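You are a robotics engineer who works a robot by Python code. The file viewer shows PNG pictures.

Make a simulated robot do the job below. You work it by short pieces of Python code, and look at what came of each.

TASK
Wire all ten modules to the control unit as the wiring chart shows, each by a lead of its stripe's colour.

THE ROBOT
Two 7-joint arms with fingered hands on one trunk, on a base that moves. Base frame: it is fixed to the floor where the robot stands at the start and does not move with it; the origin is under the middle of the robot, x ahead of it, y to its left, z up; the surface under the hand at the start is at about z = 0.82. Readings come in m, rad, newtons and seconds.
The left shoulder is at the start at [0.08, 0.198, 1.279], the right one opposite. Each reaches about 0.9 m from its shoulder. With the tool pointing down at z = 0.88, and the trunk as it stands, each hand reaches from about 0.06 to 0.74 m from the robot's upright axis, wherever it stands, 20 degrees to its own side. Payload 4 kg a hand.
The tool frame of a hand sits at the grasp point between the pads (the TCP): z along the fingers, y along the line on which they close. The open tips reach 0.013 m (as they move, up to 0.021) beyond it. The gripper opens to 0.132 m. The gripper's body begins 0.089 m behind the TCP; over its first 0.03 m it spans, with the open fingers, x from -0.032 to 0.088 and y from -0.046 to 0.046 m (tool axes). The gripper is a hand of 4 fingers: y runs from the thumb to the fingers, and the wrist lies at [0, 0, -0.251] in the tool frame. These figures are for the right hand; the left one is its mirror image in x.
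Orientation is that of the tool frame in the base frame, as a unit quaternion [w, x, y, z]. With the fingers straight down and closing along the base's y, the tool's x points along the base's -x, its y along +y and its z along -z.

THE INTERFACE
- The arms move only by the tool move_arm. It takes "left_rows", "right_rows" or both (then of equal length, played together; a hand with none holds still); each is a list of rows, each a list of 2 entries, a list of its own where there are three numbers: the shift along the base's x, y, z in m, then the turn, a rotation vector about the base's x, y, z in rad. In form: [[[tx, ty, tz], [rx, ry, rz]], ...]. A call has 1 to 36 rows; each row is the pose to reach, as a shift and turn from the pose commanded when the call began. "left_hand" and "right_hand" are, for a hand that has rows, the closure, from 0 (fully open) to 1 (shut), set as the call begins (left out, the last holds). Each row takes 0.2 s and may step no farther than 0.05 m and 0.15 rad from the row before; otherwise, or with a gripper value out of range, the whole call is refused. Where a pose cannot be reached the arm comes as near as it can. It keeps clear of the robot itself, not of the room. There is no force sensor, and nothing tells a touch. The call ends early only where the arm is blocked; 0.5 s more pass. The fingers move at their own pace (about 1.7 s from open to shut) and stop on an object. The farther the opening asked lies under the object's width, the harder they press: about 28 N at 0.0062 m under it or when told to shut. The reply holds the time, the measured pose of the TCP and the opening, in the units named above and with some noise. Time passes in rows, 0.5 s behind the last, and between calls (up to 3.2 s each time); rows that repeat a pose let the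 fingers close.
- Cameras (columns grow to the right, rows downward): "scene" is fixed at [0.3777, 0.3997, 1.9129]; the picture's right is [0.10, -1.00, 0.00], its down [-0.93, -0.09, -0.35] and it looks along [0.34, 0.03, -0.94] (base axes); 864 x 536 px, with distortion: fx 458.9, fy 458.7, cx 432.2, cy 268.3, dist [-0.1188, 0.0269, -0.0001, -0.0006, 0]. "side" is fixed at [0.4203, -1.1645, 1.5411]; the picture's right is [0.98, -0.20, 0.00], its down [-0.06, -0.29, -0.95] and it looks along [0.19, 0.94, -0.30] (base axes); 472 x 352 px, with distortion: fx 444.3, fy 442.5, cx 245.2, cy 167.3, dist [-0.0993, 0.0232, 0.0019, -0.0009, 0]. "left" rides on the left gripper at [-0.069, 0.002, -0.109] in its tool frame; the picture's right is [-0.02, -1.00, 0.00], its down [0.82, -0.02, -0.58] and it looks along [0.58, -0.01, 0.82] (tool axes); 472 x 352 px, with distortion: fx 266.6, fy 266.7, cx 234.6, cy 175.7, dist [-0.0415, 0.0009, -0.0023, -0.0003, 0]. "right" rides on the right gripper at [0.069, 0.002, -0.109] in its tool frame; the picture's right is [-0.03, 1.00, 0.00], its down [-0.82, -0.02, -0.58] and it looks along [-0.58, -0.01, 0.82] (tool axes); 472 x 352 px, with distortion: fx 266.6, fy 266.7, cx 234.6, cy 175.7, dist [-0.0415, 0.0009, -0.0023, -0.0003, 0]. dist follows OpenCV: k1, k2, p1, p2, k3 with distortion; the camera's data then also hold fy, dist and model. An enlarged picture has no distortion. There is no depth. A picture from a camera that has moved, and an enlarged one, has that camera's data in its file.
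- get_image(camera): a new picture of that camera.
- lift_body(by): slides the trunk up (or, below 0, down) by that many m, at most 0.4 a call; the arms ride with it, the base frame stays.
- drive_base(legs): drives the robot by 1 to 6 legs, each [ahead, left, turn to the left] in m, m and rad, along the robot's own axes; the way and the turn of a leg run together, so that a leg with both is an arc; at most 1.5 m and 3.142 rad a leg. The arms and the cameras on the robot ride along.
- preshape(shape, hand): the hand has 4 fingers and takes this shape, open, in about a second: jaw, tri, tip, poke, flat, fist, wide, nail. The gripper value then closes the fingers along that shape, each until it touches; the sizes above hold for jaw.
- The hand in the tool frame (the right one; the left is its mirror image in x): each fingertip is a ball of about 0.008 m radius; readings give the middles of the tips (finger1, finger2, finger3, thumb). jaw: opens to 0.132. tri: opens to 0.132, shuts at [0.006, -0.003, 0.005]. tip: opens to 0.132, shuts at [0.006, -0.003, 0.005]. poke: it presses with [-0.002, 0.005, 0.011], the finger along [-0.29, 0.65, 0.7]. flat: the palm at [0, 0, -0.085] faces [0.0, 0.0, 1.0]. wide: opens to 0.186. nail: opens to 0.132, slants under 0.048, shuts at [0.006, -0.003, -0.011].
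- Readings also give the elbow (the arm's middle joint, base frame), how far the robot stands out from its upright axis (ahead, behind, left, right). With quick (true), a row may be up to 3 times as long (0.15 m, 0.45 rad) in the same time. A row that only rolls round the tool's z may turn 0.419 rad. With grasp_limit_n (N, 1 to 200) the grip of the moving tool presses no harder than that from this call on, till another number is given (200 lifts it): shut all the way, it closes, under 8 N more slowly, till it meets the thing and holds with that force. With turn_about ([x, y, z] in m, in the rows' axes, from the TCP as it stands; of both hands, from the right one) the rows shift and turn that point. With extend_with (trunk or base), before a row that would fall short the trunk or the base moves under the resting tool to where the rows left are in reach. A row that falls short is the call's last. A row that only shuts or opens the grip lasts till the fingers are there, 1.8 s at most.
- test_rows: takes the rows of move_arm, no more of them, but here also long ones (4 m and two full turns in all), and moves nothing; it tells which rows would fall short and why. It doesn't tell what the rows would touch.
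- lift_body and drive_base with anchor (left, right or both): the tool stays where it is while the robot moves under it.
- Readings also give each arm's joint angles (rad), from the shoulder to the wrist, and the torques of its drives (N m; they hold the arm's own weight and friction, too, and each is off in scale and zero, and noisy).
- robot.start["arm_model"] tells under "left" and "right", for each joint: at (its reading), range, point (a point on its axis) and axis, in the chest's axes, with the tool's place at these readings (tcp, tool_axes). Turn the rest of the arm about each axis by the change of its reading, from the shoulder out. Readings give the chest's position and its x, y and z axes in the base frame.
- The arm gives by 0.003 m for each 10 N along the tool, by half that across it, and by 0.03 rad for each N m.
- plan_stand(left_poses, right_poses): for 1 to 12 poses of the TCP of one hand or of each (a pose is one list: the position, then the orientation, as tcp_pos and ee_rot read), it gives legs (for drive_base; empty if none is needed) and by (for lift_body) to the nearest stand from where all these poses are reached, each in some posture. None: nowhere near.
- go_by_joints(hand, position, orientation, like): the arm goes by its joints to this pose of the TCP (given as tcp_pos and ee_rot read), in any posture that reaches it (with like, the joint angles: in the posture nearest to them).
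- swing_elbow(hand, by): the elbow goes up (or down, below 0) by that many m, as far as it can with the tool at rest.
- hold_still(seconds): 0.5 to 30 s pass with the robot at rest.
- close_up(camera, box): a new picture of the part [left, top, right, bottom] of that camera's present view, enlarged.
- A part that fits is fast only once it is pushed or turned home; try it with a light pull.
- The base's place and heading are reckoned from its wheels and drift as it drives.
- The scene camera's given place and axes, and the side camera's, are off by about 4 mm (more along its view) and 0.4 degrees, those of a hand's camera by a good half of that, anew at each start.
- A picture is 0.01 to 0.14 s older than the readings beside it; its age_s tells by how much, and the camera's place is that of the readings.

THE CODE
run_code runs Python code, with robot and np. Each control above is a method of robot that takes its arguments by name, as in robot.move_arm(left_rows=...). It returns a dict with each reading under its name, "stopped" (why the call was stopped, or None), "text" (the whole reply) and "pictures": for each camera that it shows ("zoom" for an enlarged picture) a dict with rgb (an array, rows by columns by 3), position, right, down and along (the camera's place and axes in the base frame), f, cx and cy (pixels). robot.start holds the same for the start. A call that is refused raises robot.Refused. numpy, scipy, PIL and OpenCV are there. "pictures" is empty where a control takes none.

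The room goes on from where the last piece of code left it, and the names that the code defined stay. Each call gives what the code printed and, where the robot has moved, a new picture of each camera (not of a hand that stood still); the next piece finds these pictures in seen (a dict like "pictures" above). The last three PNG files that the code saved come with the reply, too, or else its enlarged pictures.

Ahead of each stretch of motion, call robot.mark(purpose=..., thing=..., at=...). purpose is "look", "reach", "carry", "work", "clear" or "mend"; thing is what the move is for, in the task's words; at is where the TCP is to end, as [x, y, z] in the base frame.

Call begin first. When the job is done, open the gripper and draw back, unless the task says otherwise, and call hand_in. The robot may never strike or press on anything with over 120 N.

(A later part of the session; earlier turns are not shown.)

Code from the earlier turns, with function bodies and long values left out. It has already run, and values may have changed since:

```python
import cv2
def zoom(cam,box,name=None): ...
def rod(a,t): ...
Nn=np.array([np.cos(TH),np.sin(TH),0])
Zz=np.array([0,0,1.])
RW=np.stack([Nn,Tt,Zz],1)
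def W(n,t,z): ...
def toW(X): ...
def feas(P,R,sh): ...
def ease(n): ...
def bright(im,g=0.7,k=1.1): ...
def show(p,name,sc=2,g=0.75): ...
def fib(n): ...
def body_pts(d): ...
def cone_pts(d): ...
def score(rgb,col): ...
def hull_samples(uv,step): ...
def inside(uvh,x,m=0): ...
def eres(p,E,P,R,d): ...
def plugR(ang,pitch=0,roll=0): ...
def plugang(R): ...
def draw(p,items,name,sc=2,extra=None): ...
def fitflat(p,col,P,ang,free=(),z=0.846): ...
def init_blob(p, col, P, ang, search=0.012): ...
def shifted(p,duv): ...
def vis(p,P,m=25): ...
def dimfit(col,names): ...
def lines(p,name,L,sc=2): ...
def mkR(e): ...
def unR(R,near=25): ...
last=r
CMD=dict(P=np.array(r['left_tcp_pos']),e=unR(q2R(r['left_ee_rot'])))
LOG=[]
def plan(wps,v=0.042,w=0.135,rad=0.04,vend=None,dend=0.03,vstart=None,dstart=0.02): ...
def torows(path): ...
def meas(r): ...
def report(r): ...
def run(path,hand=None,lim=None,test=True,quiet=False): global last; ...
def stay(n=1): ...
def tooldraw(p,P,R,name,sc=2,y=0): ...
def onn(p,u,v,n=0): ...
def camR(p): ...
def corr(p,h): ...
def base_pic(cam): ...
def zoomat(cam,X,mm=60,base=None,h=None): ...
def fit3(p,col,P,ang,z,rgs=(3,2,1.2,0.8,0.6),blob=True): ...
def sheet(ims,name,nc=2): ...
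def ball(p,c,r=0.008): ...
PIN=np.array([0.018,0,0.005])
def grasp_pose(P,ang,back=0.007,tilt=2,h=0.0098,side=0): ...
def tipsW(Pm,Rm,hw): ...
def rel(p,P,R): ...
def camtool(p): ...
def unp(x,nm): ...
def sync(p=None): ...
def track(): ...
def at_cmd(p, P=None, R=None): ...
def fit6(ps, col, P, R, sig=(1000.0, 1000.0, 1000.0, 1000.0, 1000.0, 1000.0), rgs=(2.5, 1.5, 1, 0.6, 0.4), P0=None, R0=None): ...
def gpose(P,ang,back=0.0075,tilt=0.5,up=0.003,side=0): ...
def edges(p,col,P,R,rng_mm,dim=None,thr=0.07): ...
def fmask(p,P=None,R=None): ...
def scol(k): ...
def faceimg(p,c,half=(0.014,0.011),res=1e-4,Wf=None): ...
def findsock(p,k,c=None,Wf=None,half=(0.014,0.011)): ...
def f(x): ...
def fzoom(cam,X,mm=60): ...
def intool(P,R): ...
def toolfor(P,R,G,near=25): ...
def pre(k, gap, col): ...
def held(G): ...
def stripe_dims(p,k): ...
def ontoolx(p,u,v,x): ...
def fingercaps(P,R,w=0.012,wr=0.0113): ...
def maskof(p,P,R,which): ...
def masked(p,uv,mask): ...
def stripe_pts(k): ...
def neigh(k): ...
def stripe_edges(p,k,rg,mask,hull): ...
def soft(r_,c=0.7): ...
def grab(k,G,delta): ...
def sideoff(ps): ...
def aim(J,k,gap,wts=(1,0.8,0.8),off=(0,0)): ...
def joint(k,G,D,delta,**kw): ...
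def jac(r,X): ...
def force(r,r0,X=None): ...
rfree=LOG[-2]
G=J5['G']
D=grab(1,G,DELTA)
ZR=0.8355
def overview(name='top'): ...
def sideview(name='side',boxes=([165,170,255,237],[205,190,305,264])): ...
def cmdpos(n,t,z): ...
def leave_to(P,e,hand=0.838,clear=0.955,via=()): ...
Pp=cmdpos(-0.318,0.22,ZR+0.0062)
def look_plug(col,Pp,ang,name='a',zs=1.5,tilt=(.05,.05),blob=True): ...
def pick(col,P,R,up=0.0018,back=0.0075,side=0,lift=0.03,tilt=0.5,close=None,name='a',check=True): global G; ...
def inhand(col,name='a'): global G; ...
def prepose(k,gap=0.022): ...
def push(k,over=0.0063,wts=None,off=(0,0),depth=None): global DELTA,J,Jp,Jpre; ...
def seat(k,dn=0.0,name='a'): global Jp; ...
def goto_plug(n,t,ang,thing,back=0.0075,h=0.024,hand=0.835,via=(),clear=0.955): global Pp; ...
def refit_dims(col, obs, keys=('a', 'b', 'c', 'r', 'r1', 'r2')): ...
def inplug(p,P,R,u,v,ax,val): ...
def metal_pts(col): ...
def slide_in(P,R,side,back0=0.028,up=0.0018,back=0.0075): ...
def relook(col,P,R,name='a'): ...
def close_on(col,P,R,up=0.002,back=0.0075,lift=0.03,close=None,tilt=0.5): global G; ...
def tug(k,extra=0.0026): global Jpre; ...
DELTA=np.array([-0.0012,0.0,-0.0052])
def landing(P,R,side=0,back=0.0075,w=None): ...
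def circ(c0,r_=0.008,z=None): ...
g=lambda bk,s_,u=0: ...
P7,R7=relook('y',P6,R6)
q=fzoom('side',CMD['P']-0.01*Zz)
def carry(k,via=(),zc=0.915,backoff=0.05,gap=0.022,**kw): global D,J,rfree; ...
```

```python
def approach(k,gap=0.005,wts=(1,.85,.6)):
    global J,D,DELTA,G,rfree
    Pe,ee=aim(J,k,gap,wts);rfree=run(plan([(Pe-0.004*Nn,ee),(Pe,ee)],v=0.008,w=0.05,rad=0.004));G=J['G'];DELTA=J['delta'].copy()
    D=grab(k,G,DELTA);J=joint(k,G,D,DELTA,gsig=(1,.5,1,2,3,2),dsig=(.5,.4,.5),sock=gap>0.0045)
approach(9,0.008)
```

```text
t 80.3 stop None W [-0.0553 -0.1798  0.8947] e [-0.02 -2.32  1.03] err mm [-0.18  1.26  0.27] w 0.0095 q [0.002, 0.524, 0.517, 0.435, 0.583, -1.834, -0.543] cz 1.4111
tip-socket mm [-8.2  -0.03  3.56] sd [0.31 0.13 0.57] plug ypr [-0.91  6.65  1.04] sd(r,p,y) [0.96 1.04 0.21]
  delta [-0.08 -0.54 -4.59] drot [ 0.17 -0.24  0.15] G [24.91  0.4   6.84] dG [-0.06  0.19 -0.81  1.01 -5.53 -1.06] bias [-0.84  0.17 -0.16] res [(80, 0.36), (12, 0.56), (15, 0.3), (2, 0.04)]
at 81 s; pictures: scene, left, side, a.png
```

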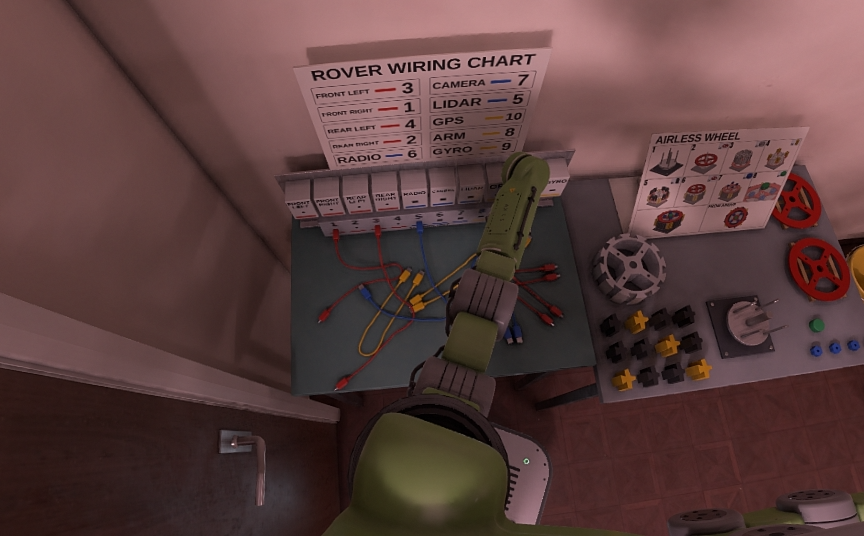

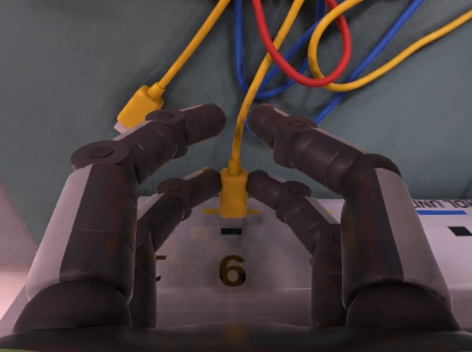

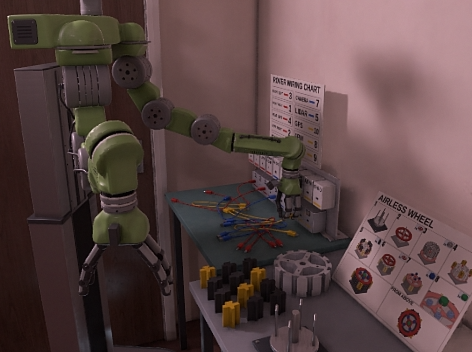

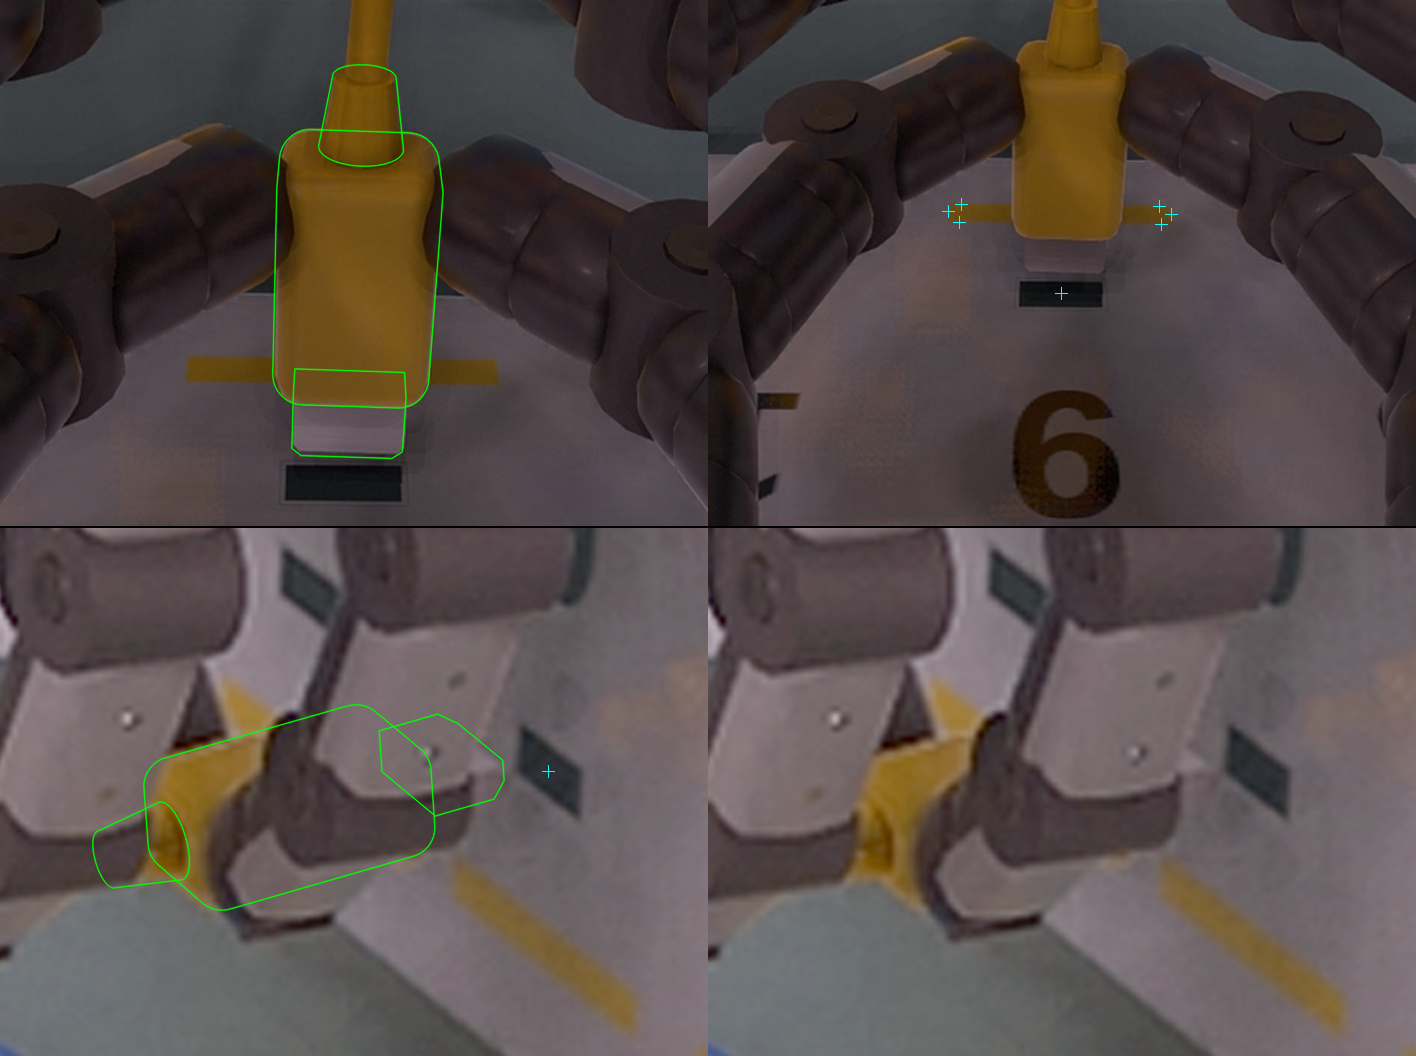

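```python
Jpre=J;P0_=CMD['P'].copy();e0=CMD['e'].copy();tip=J['tip']*1e-3
A=P0_+RW@np.array([-tip[0]-0.003,-tip[1],-tip[2]-0.0002]);B=A+RW@np.array([0.006,0,0.0006])
pinB=B+mkR(e0)@PIN;e1=np.array([e0[0]+0.5,0.3,0.7]);C=pinB+RW@np.array([0.001,0,0.0026])-mkR(e1)@PIN
robot.mark(purpose='work',thing='yellow plug into port 9',at=(C+0.005*Nn).tolist())
r=run(plan([(A,e0),(B,e0),(C,e1)],v=0.003,w=0.02,rad=0.0015));print(force(r,rfree),r['left_fingertips'][1:3])
G2=(J['G'][0]+[0,0,0.0006],J['G'][1]@rod([0,1,0],np.radians(7)));D=grab(9,G2,DELTA);Jq=joint(9,G2,D,DELTA,sock=False,gsig=(2,.5,1.5,1,5,2),dsig=(2,.4,.7))
```

```text
t 83.2 stop None W [-0.0449 -0.1795  0.8917] e [0.89 0.21 0.9 ] err mm [-1.75  1.64 -1.25] w 0.0094 q [0.002, 0.527, 0.494, 0.45, 0.539, -1.78, -0.555] cz 1.4111
(array([4.3, 0.9, 0.4]), 0.9) [[0.0179, 0.0131, 0.0062], [0.0178, -0.0127, 0.0059]]
tip-socket mm [ 1.87 -0.56  1.2 ] sd [0.39 0.44 0.53] plug ypr [-1.08  4.49  0.41] sd(r,p,y) [0.71 1.02 0.17]
  delta [-1.87 -0.88 -5.11] drot [-0.11  0.03  0.13] G [24.41  0.57  7.52] dG [-0.5   0.16  0.08 -0.23 -2.14 -0.77] bias [-0.79  0.23  0.03] res [(79, 0.4), (11, 0.35), (2, 0.67)]
at 83 s; pictures: scene, left, side, a.png
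```

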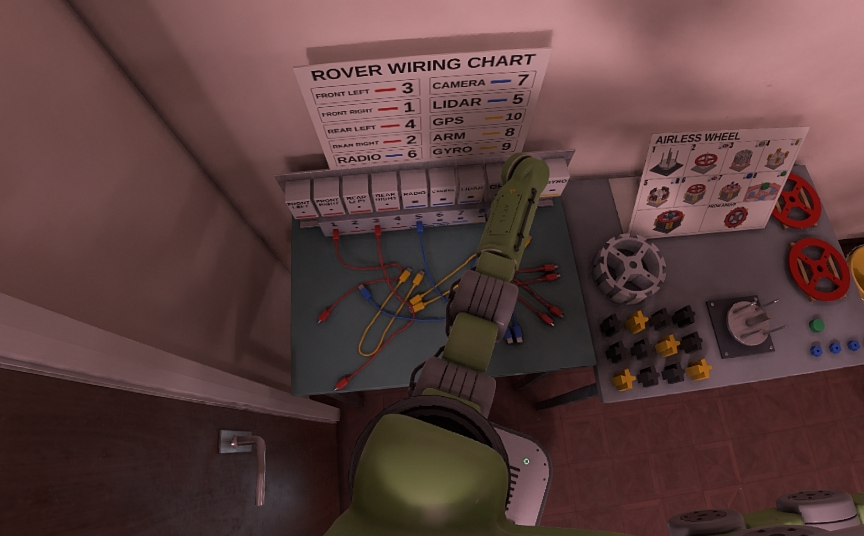

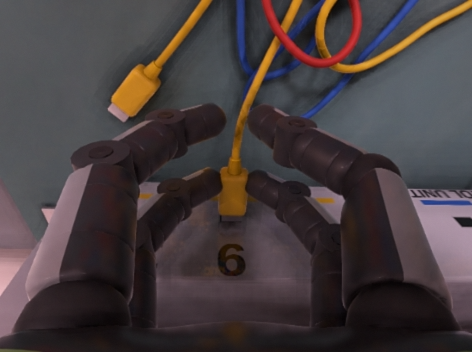

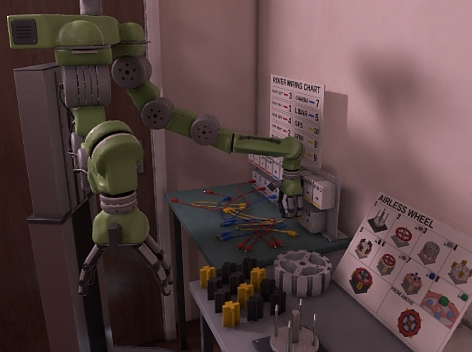

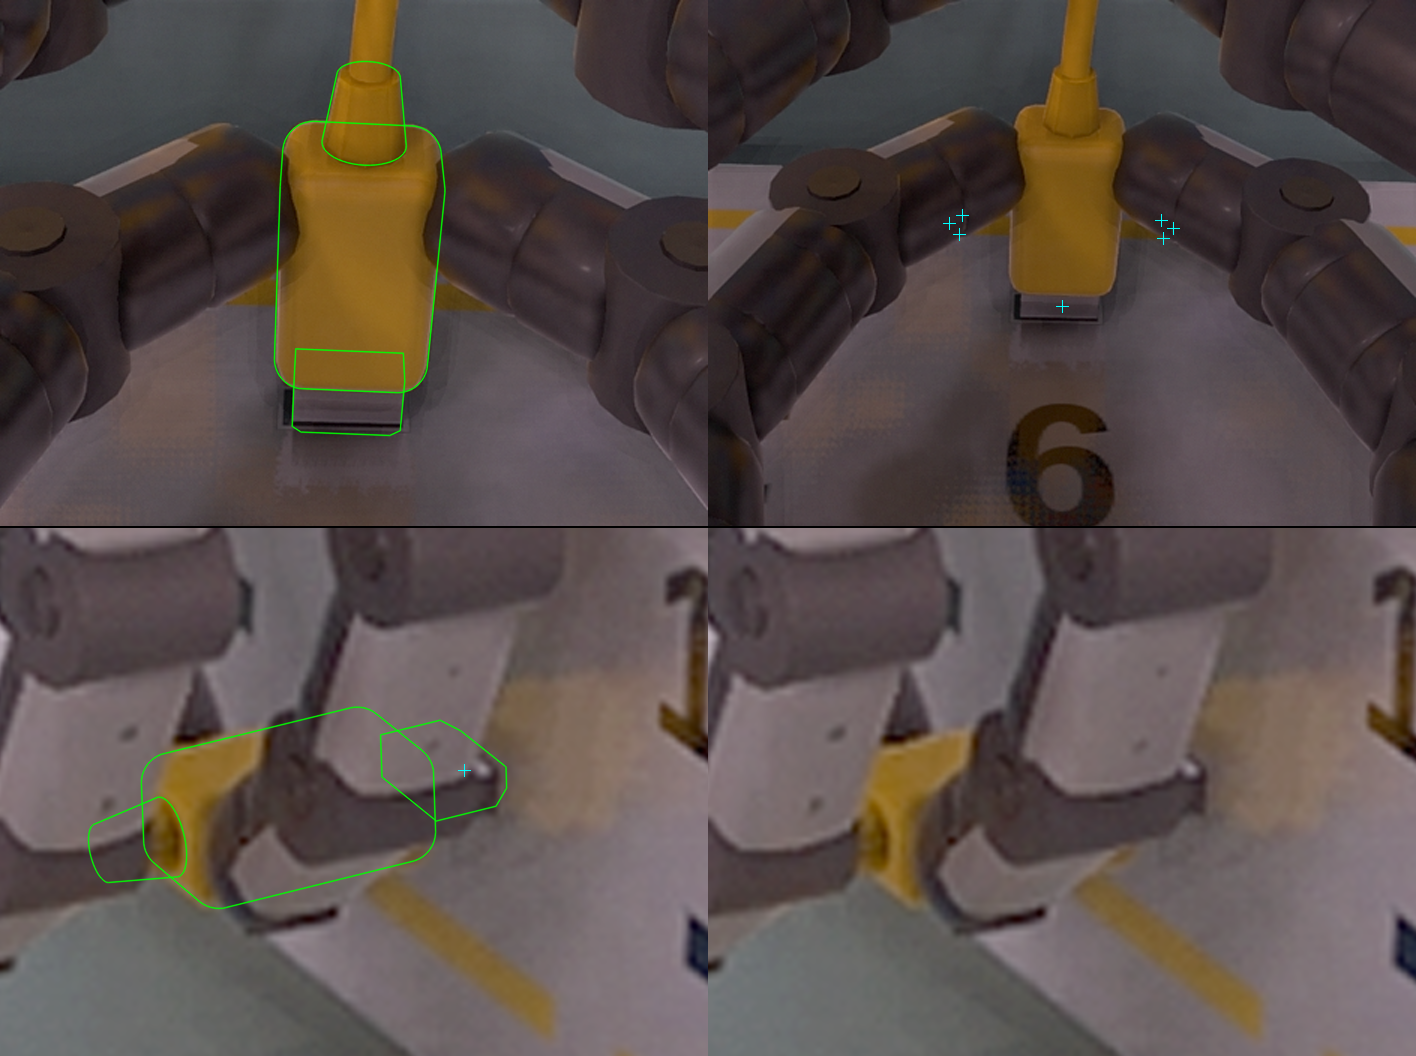

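```python
path=np.r_[stay(1),[np.r_[CMD['P']+0.012*u*Nn+0.0004*u*Zz,CMD['e']+[0.3*u,0.5*u,0]] for u in np.arange(1,5)/4]]
r=run(path,hand=1.0);print(force(r,rfree),r['left_fingertips'])
Jpre=dict(Jq,G=(Jq['G'][0],Jq['G'][1]@rod([0,1,0],np.radians(3))));seat(9,-0.006)
```

```text
t 85.1 stop None W [-0.0356 -0.1792  0.8927] e [0.64 0.44 0.88] err mm [-4.41  1.92 -0.65] w 0.0022 q [0.01, 0.59, 0.433, 0.445, 0.532, -1.768, -0.569] cz 1.4067
(array([10.2,  1.1, -0.5]), 1.6) [[-0.0186, 0.0062, 0.0046], [0.0182, 0.0121, 0.0052], [0.0184, -0.0121, 0.0042], [-0.019, -0.0032, 0.0041]]
tip-socket mm [ 8.92 -0.8   2.23] sd [0.42 0.44 0.54] plug ypr [-1.53  3.76  0.08] sd(r,p,y) [0.64 1.   0.17]
  delta [-4.42 -0.77 -4.24] drot [ 0.01 -0.13 -0.  ] G [21.9   0.78  7.71] dG [-1.61  0.21  0.19 -0.5  -1.61 -0.62] bias [-0.72  0.06 -0.2 ] res [(80, 0.28), (11, 0.41), (2, 1.36)]
at 85 s; pictures: scene, left, side, a.png
```

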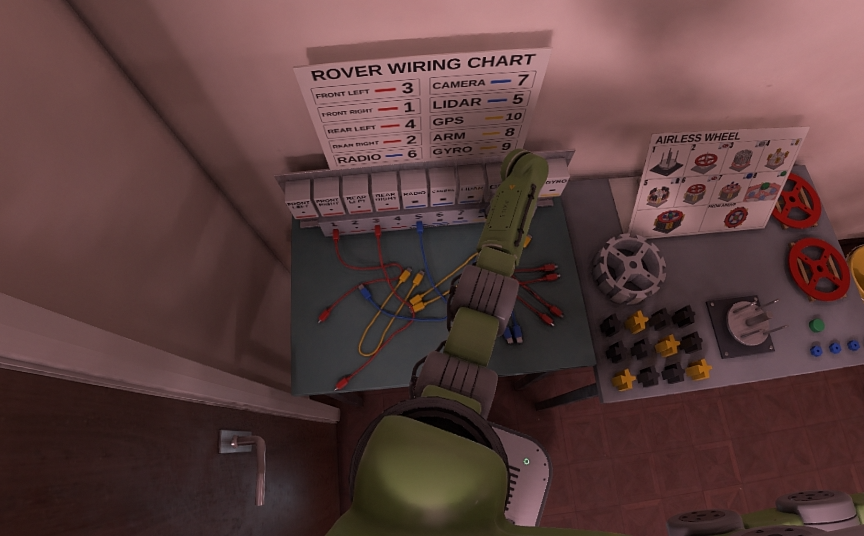

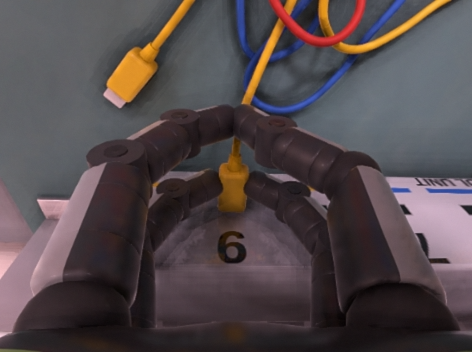

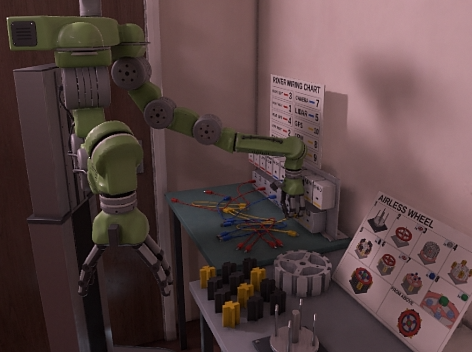

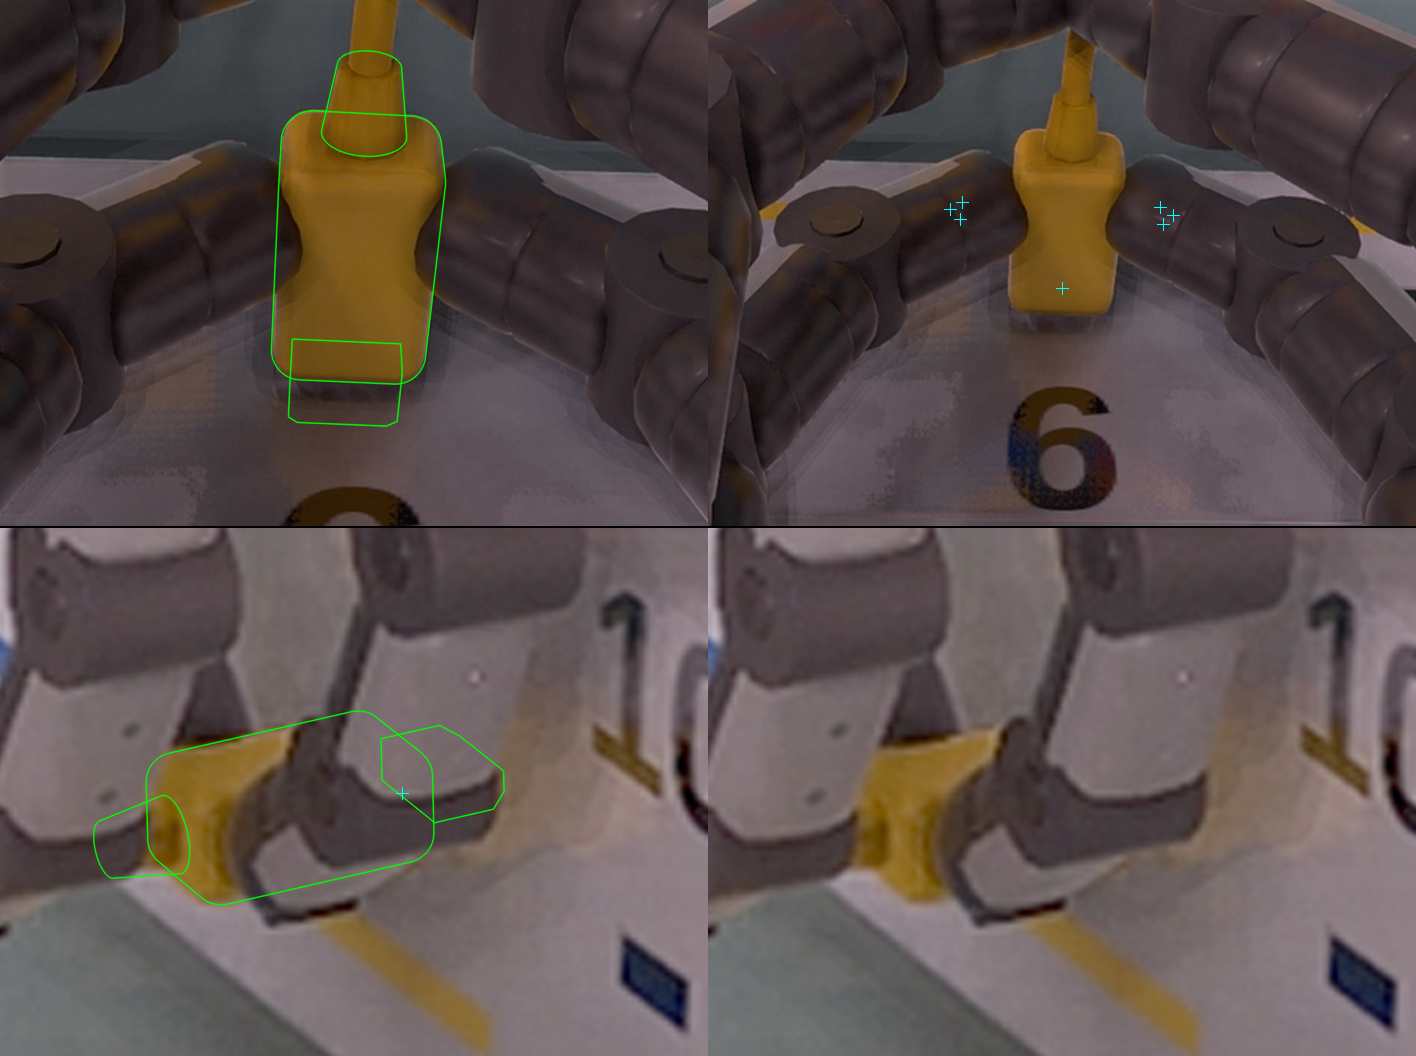

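```python
tug(9);TP=overview();sideview()
```

```text
pull 7.0 (array([-3.5,  0.8,  3.1]), 1.5)
tip-socket mm [ 9.17 -0.77  1.34] sd [0.41 0.44 0.49] plug ypr [-1.41  1.99 -0.17] sd(r,p,y) [0.64 0.9  0.16]
  delta [ 2.28 -0.82 -4.22] drot [-0.08 -0.05  0.1 ] G [22.43  0.79  7.74] dG [ 0.23  0.02  0.03 -0.14  1.29  0.02] bias [-0.66  0.26 -0.11] res [(78, 0.25), (12, 0.39), (3, 2.89)]
moved out by -0.25
at 86 s; pictures: scene, side, top.png, side.png
```

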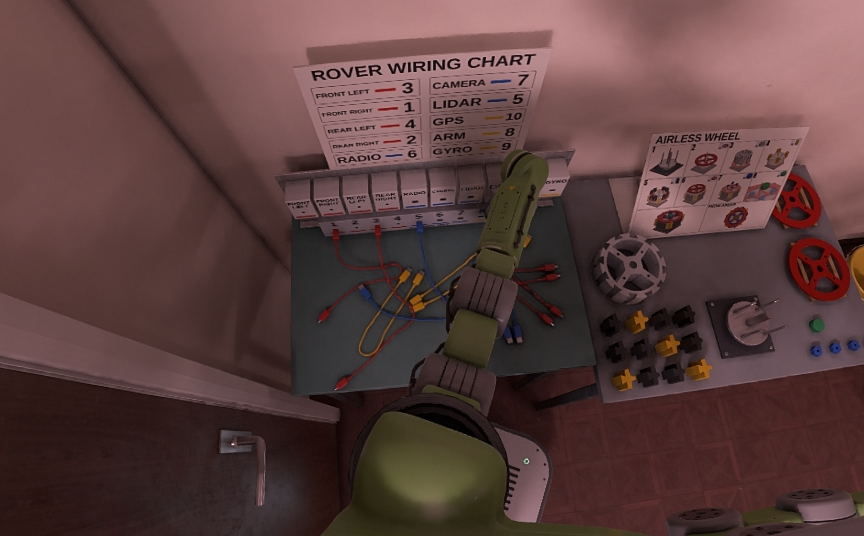

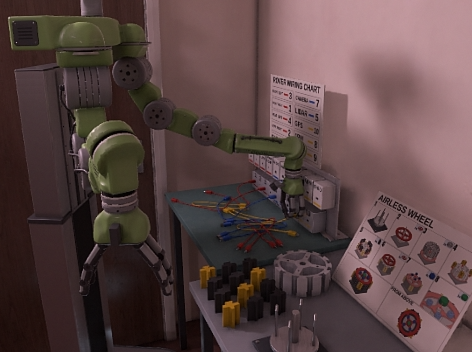

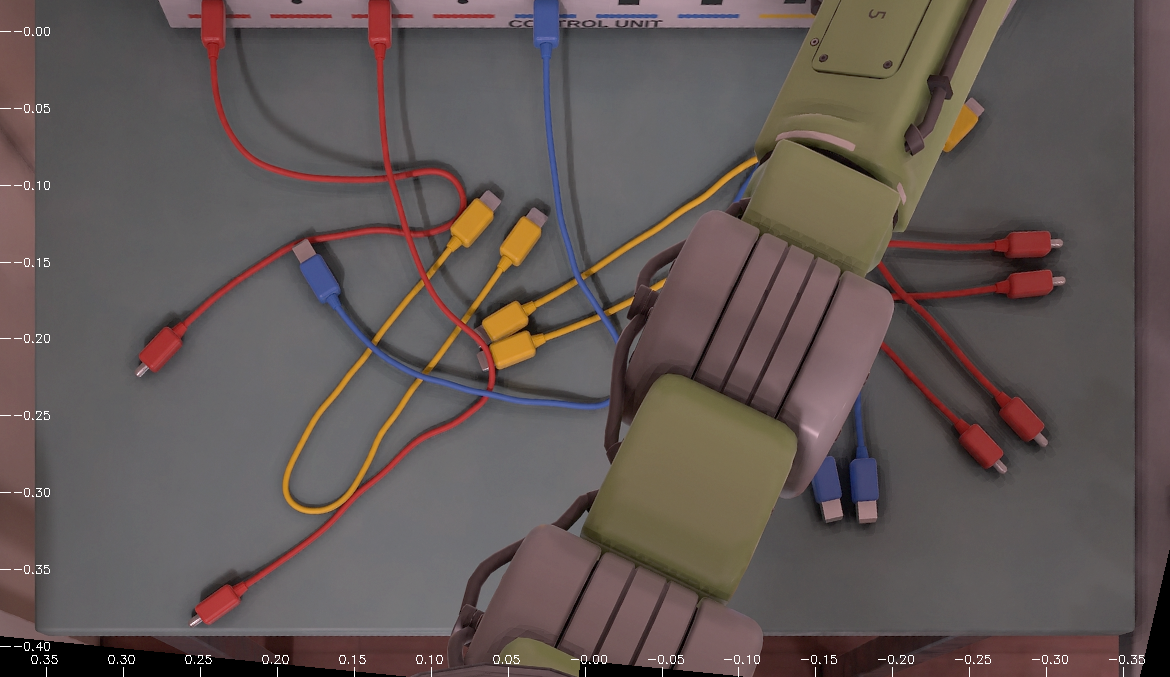

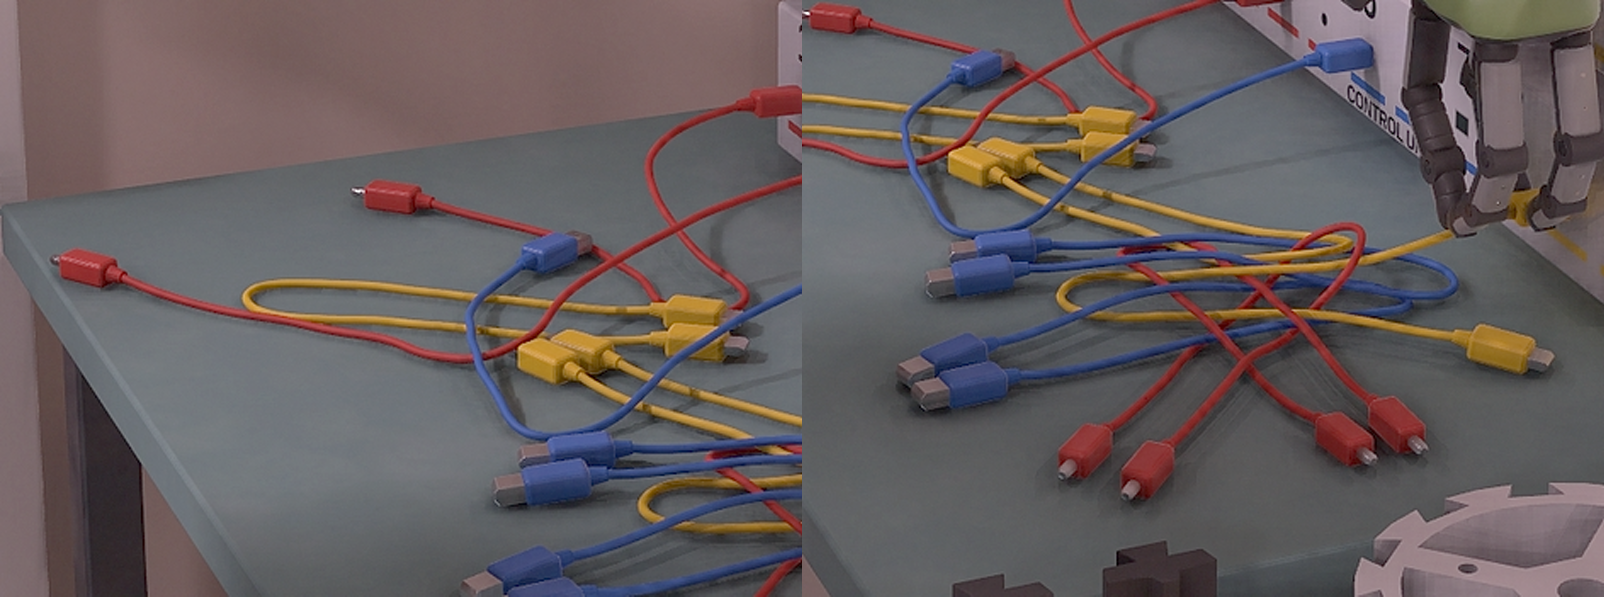

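```python
DELTA=np.array([-0.0008,-0.0003,-0.0052])
r=goto_plug(-0.189,0.052,118,'woven yellow lead, first plug',back=0.004,h=0.03,hand=0.84,clear=0.95)
P6,R6=look_plug('y',Pp,118,blob=False)
b=at_cmd(base_pic('left'));pw=at_cmd(zoom('left',[110,0,360,250]));draw(pw,[('y',P6,R6)],'a',3,[circ(t) for t in landing(P6,R6)]+[circ(t,0.006) for t in landing(P6,R6,side=-0.007,back=0.021)])
TP=overview();sideview()
```

```text
26 rows
t 91.8 stop None W [-0.1784  0.033   0.8825] e [117.89   0.67   0.19] err mm [-0.55  0.12 -1.04] w 0.0201 q [0.387, -0.543, 1.325, 0.794, 0.618, -1.929, 1.175] cz 1.4072
plug [-0.1854  0.0512  0.8478] [120.54   0.01   0.  ] {'med': 0.35, 'n': 139, 'sd': [0.09, 0.15, 0.26, 0.05, 0.05, 0.14]}
at 92 s; pictures: scene, left, side, a.png, top.png, side.png
```

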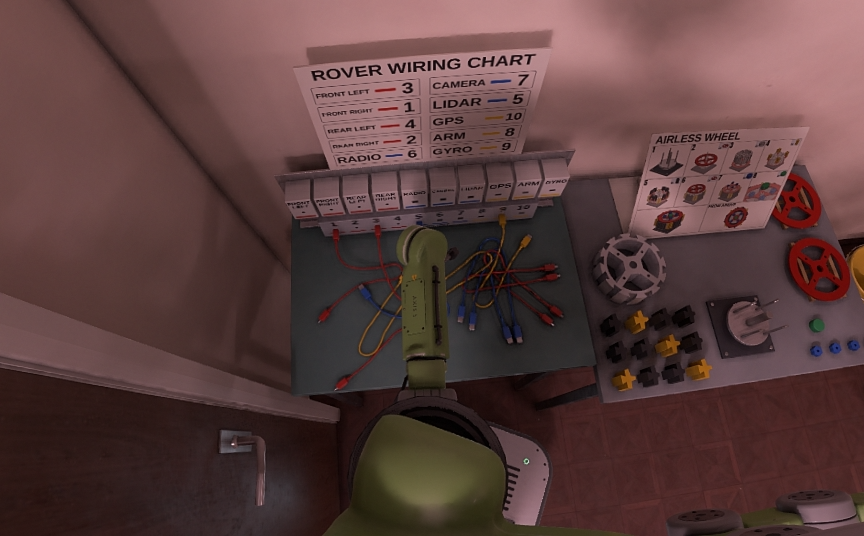

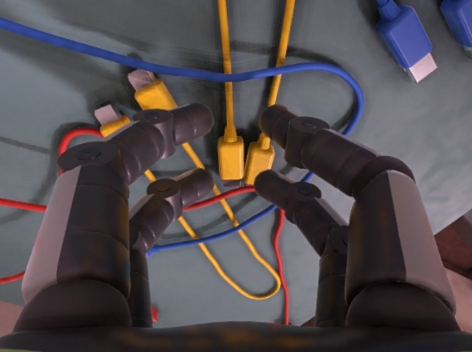

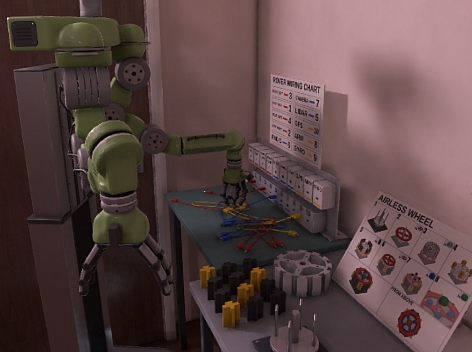

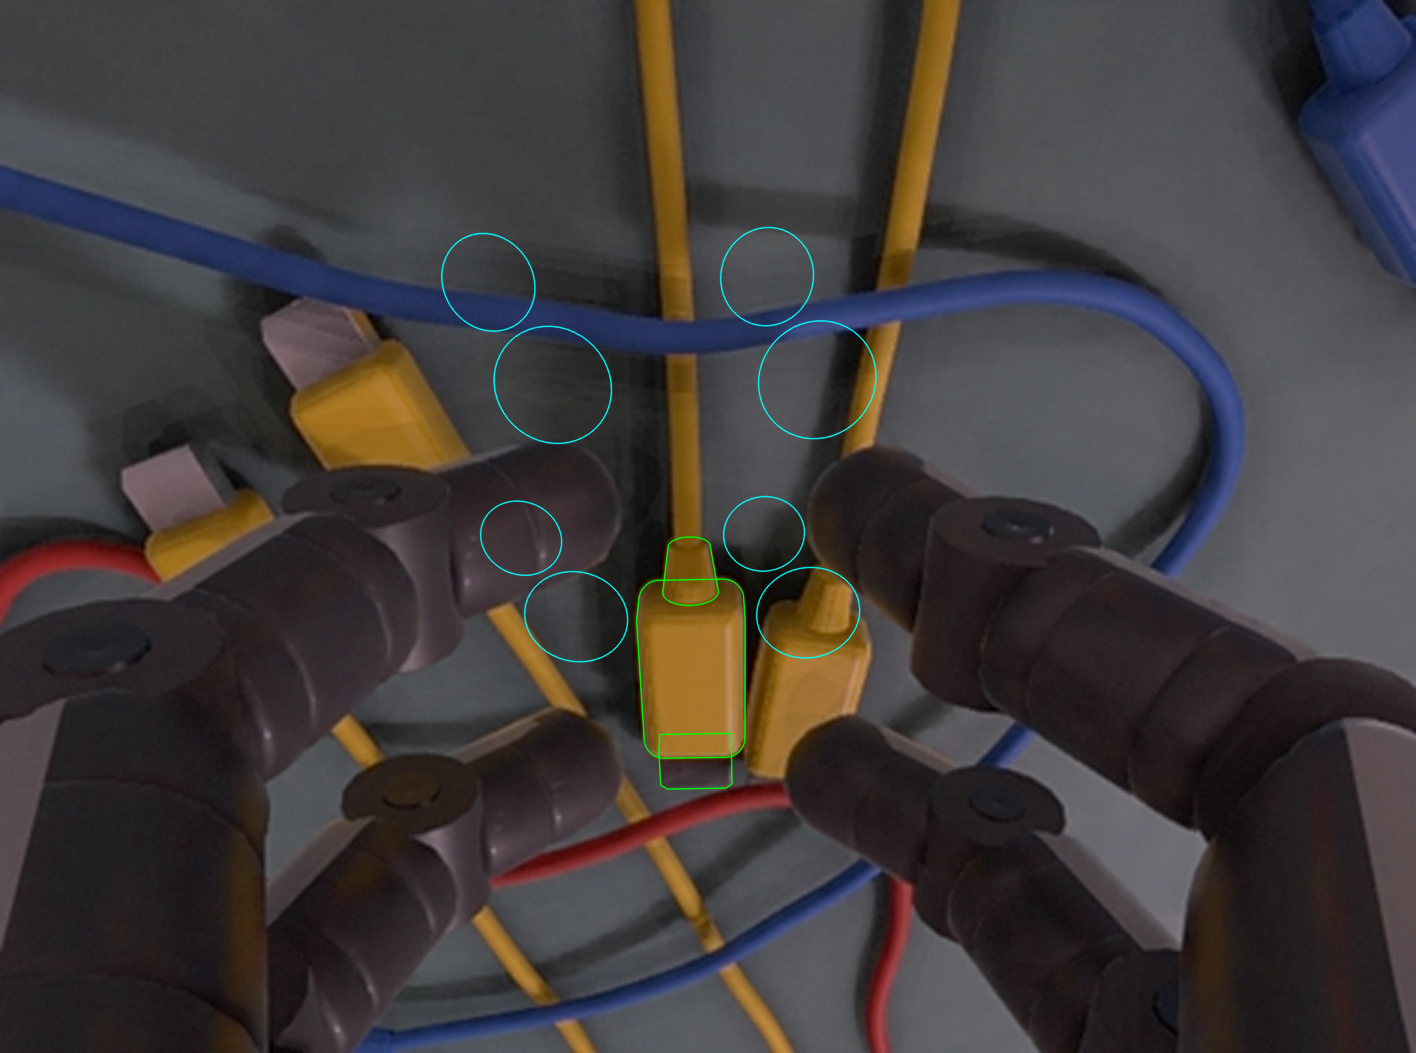

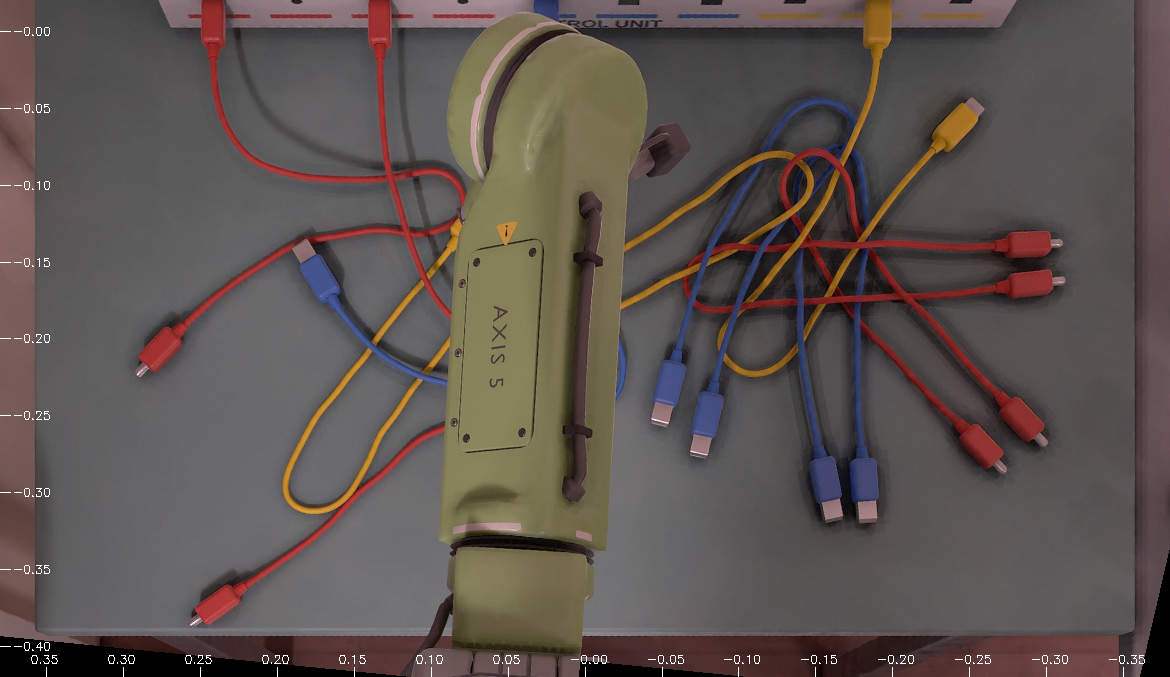

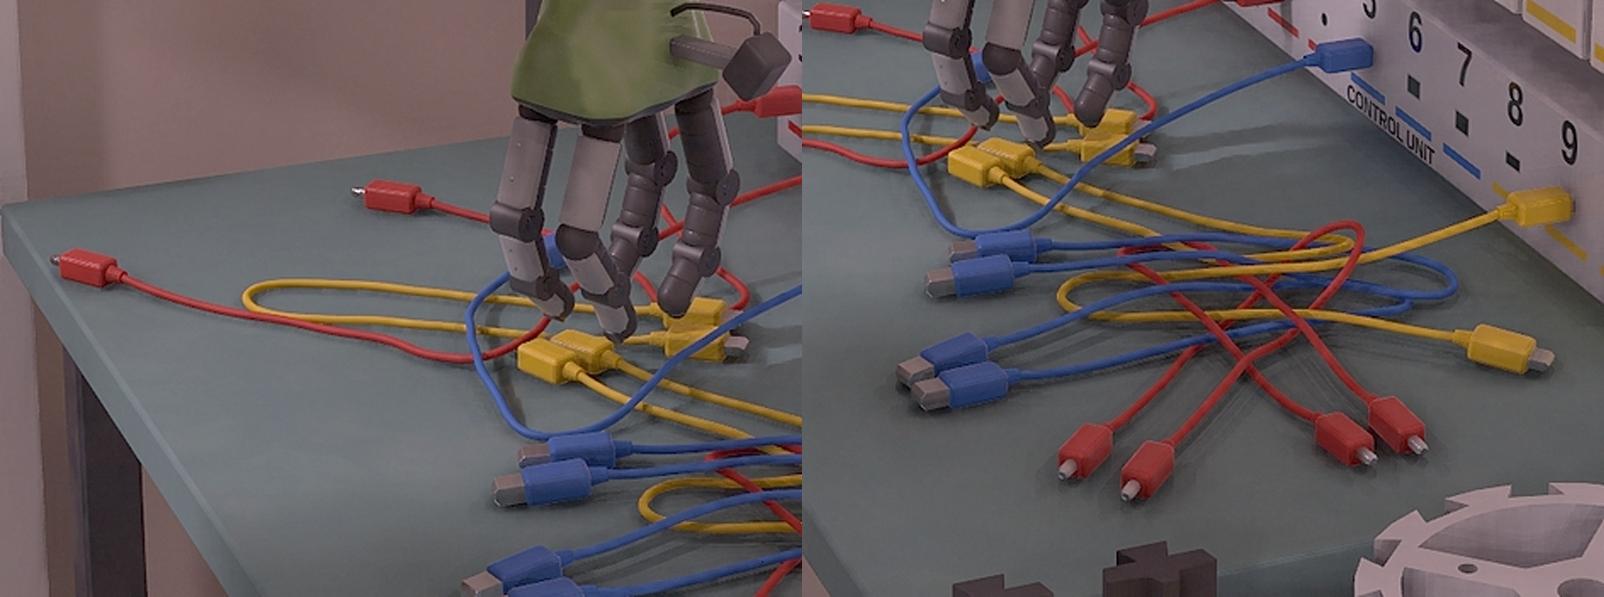

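```python
ang=plugang(R6)[0];g=lambda bk,s_,u=0:gpose(P6,ang,back=bk,side=s_,up=0.0012+u);r0=last
r=run(plan([g(0.003,-0.003,0.0145),g(0.023,-0.0065,0.0135),g(0.023,-0.0065,0.0004),g(0.019,-0.001,0.0004),g(0.0075,0,0)],v=0.008,vend=0.004,dend=0.015,rad=0.003),quiet=True);print('down',force(r,r0,CMD['P']),r['left_width'])
P7,R7=relook('y',P6,R6)
```

```text
down (array([-0.4,  0.5, -2.5]), 1.8) 0.02
pinch in plug [-13.66  -0.26   2.67] [-0.1895  0.056   0.8464] [123.8   0.6  -0. ] {'med': 0.32, 'n': 132, 'sd': [0.15, 0.22, 0.31, 0.27, 0.61, 0.15]}
at 95 s; pictures: scene, left, side, a.png
```

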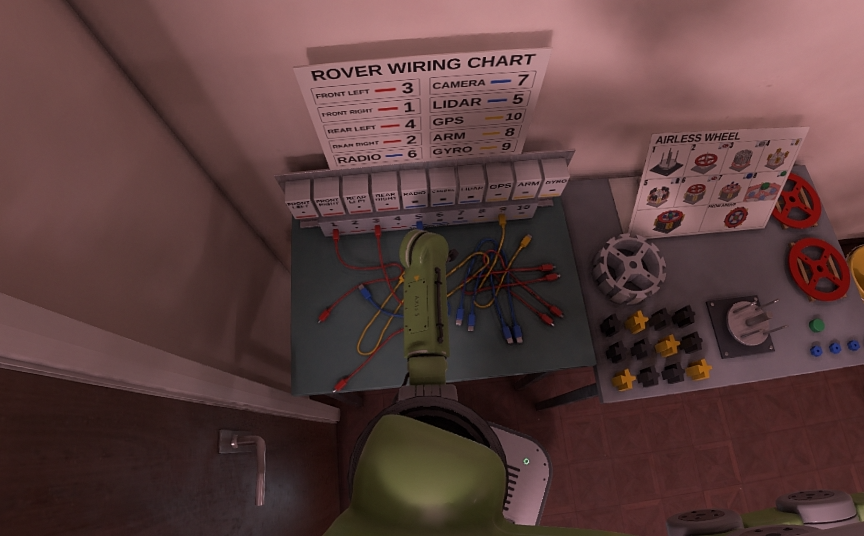

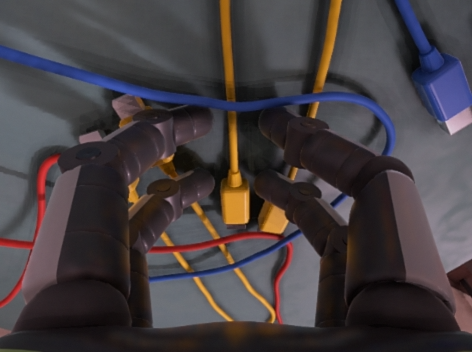

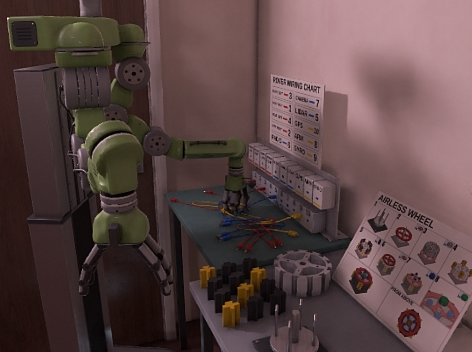

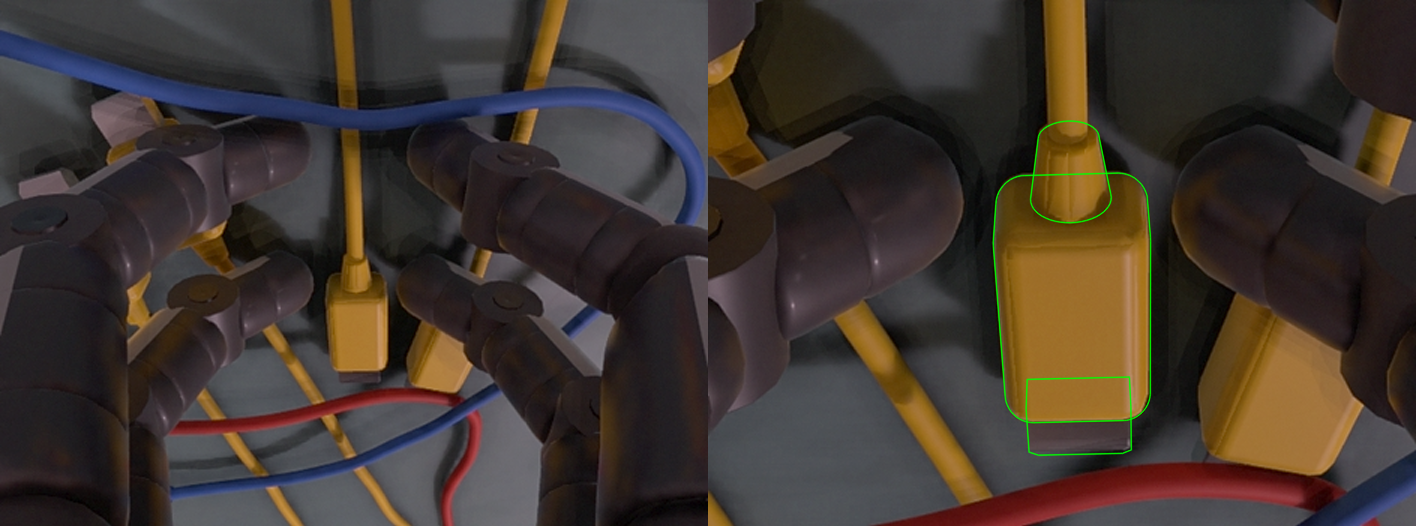

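```python
p=fzoom('scene',W(-0.36,0.22,ZR));q=fzoom('side',W(-0.33,0.2,ZR))
sheet([bright(p['rgb']),cv2.resize(bright(q['rgb'],.65),None,fx=1.53,fy=1.53,interpolation=cv2.INTER_CUBIC)],'a')
print(toW(fit3(p,'r',W(-0.378,0.242,ZR+.0062),122,ZR+.0062)[0]))
```

```text
[-0.3758  0.2422  0.8417]
at 95 s; pictures: a.png
```

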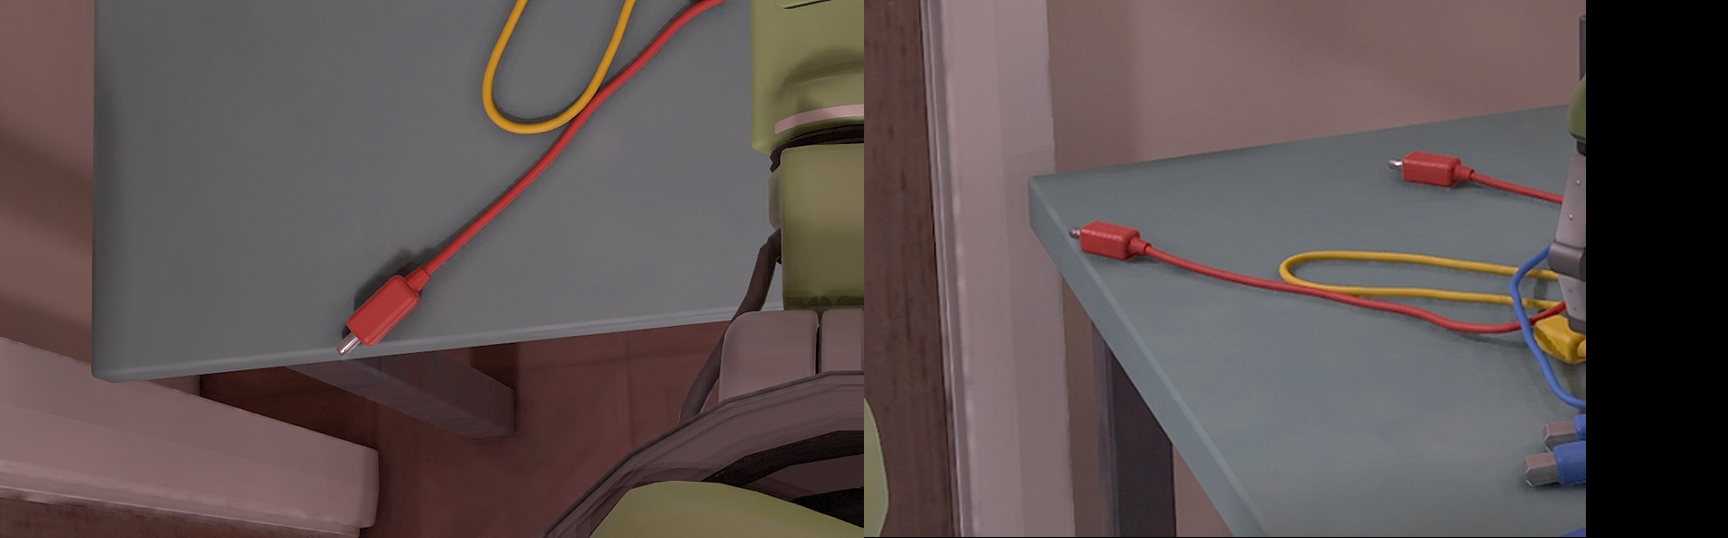

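```python
q=fzoom('side',W(-0.21,0.055,0.845));i1=cv2.resize(bright(q['rgb'],.65)[110:240,150:325],None,fx=4,fy=4,interpolation=cv2.INTER_CUBIC)
b=at_cmd(base_pic('left'));Pn=W(-0.214,0.052,0.847);pn=at_cmd(zoomat('left',Pn,55,b));w_=last['left_width']/2+0.008
pn['mask']=[(c0,r_) for c0,r_,s_,x_ in fingercaps(CMD['P'],mkR(CMD['e']),w_,w_)]
sheet([i1,draw(pn,[],None,1.5)],'a');print(last['left_fingertips'])
```

```text
[[-0.0175, 0.0178, 0.004], [0.0175, 0.0196, 0.0053], [0.0184, -0.019, 0.0055], [-0.0176, -0.0187, 0.0046]]
at 95 s; pictures: a.png
```

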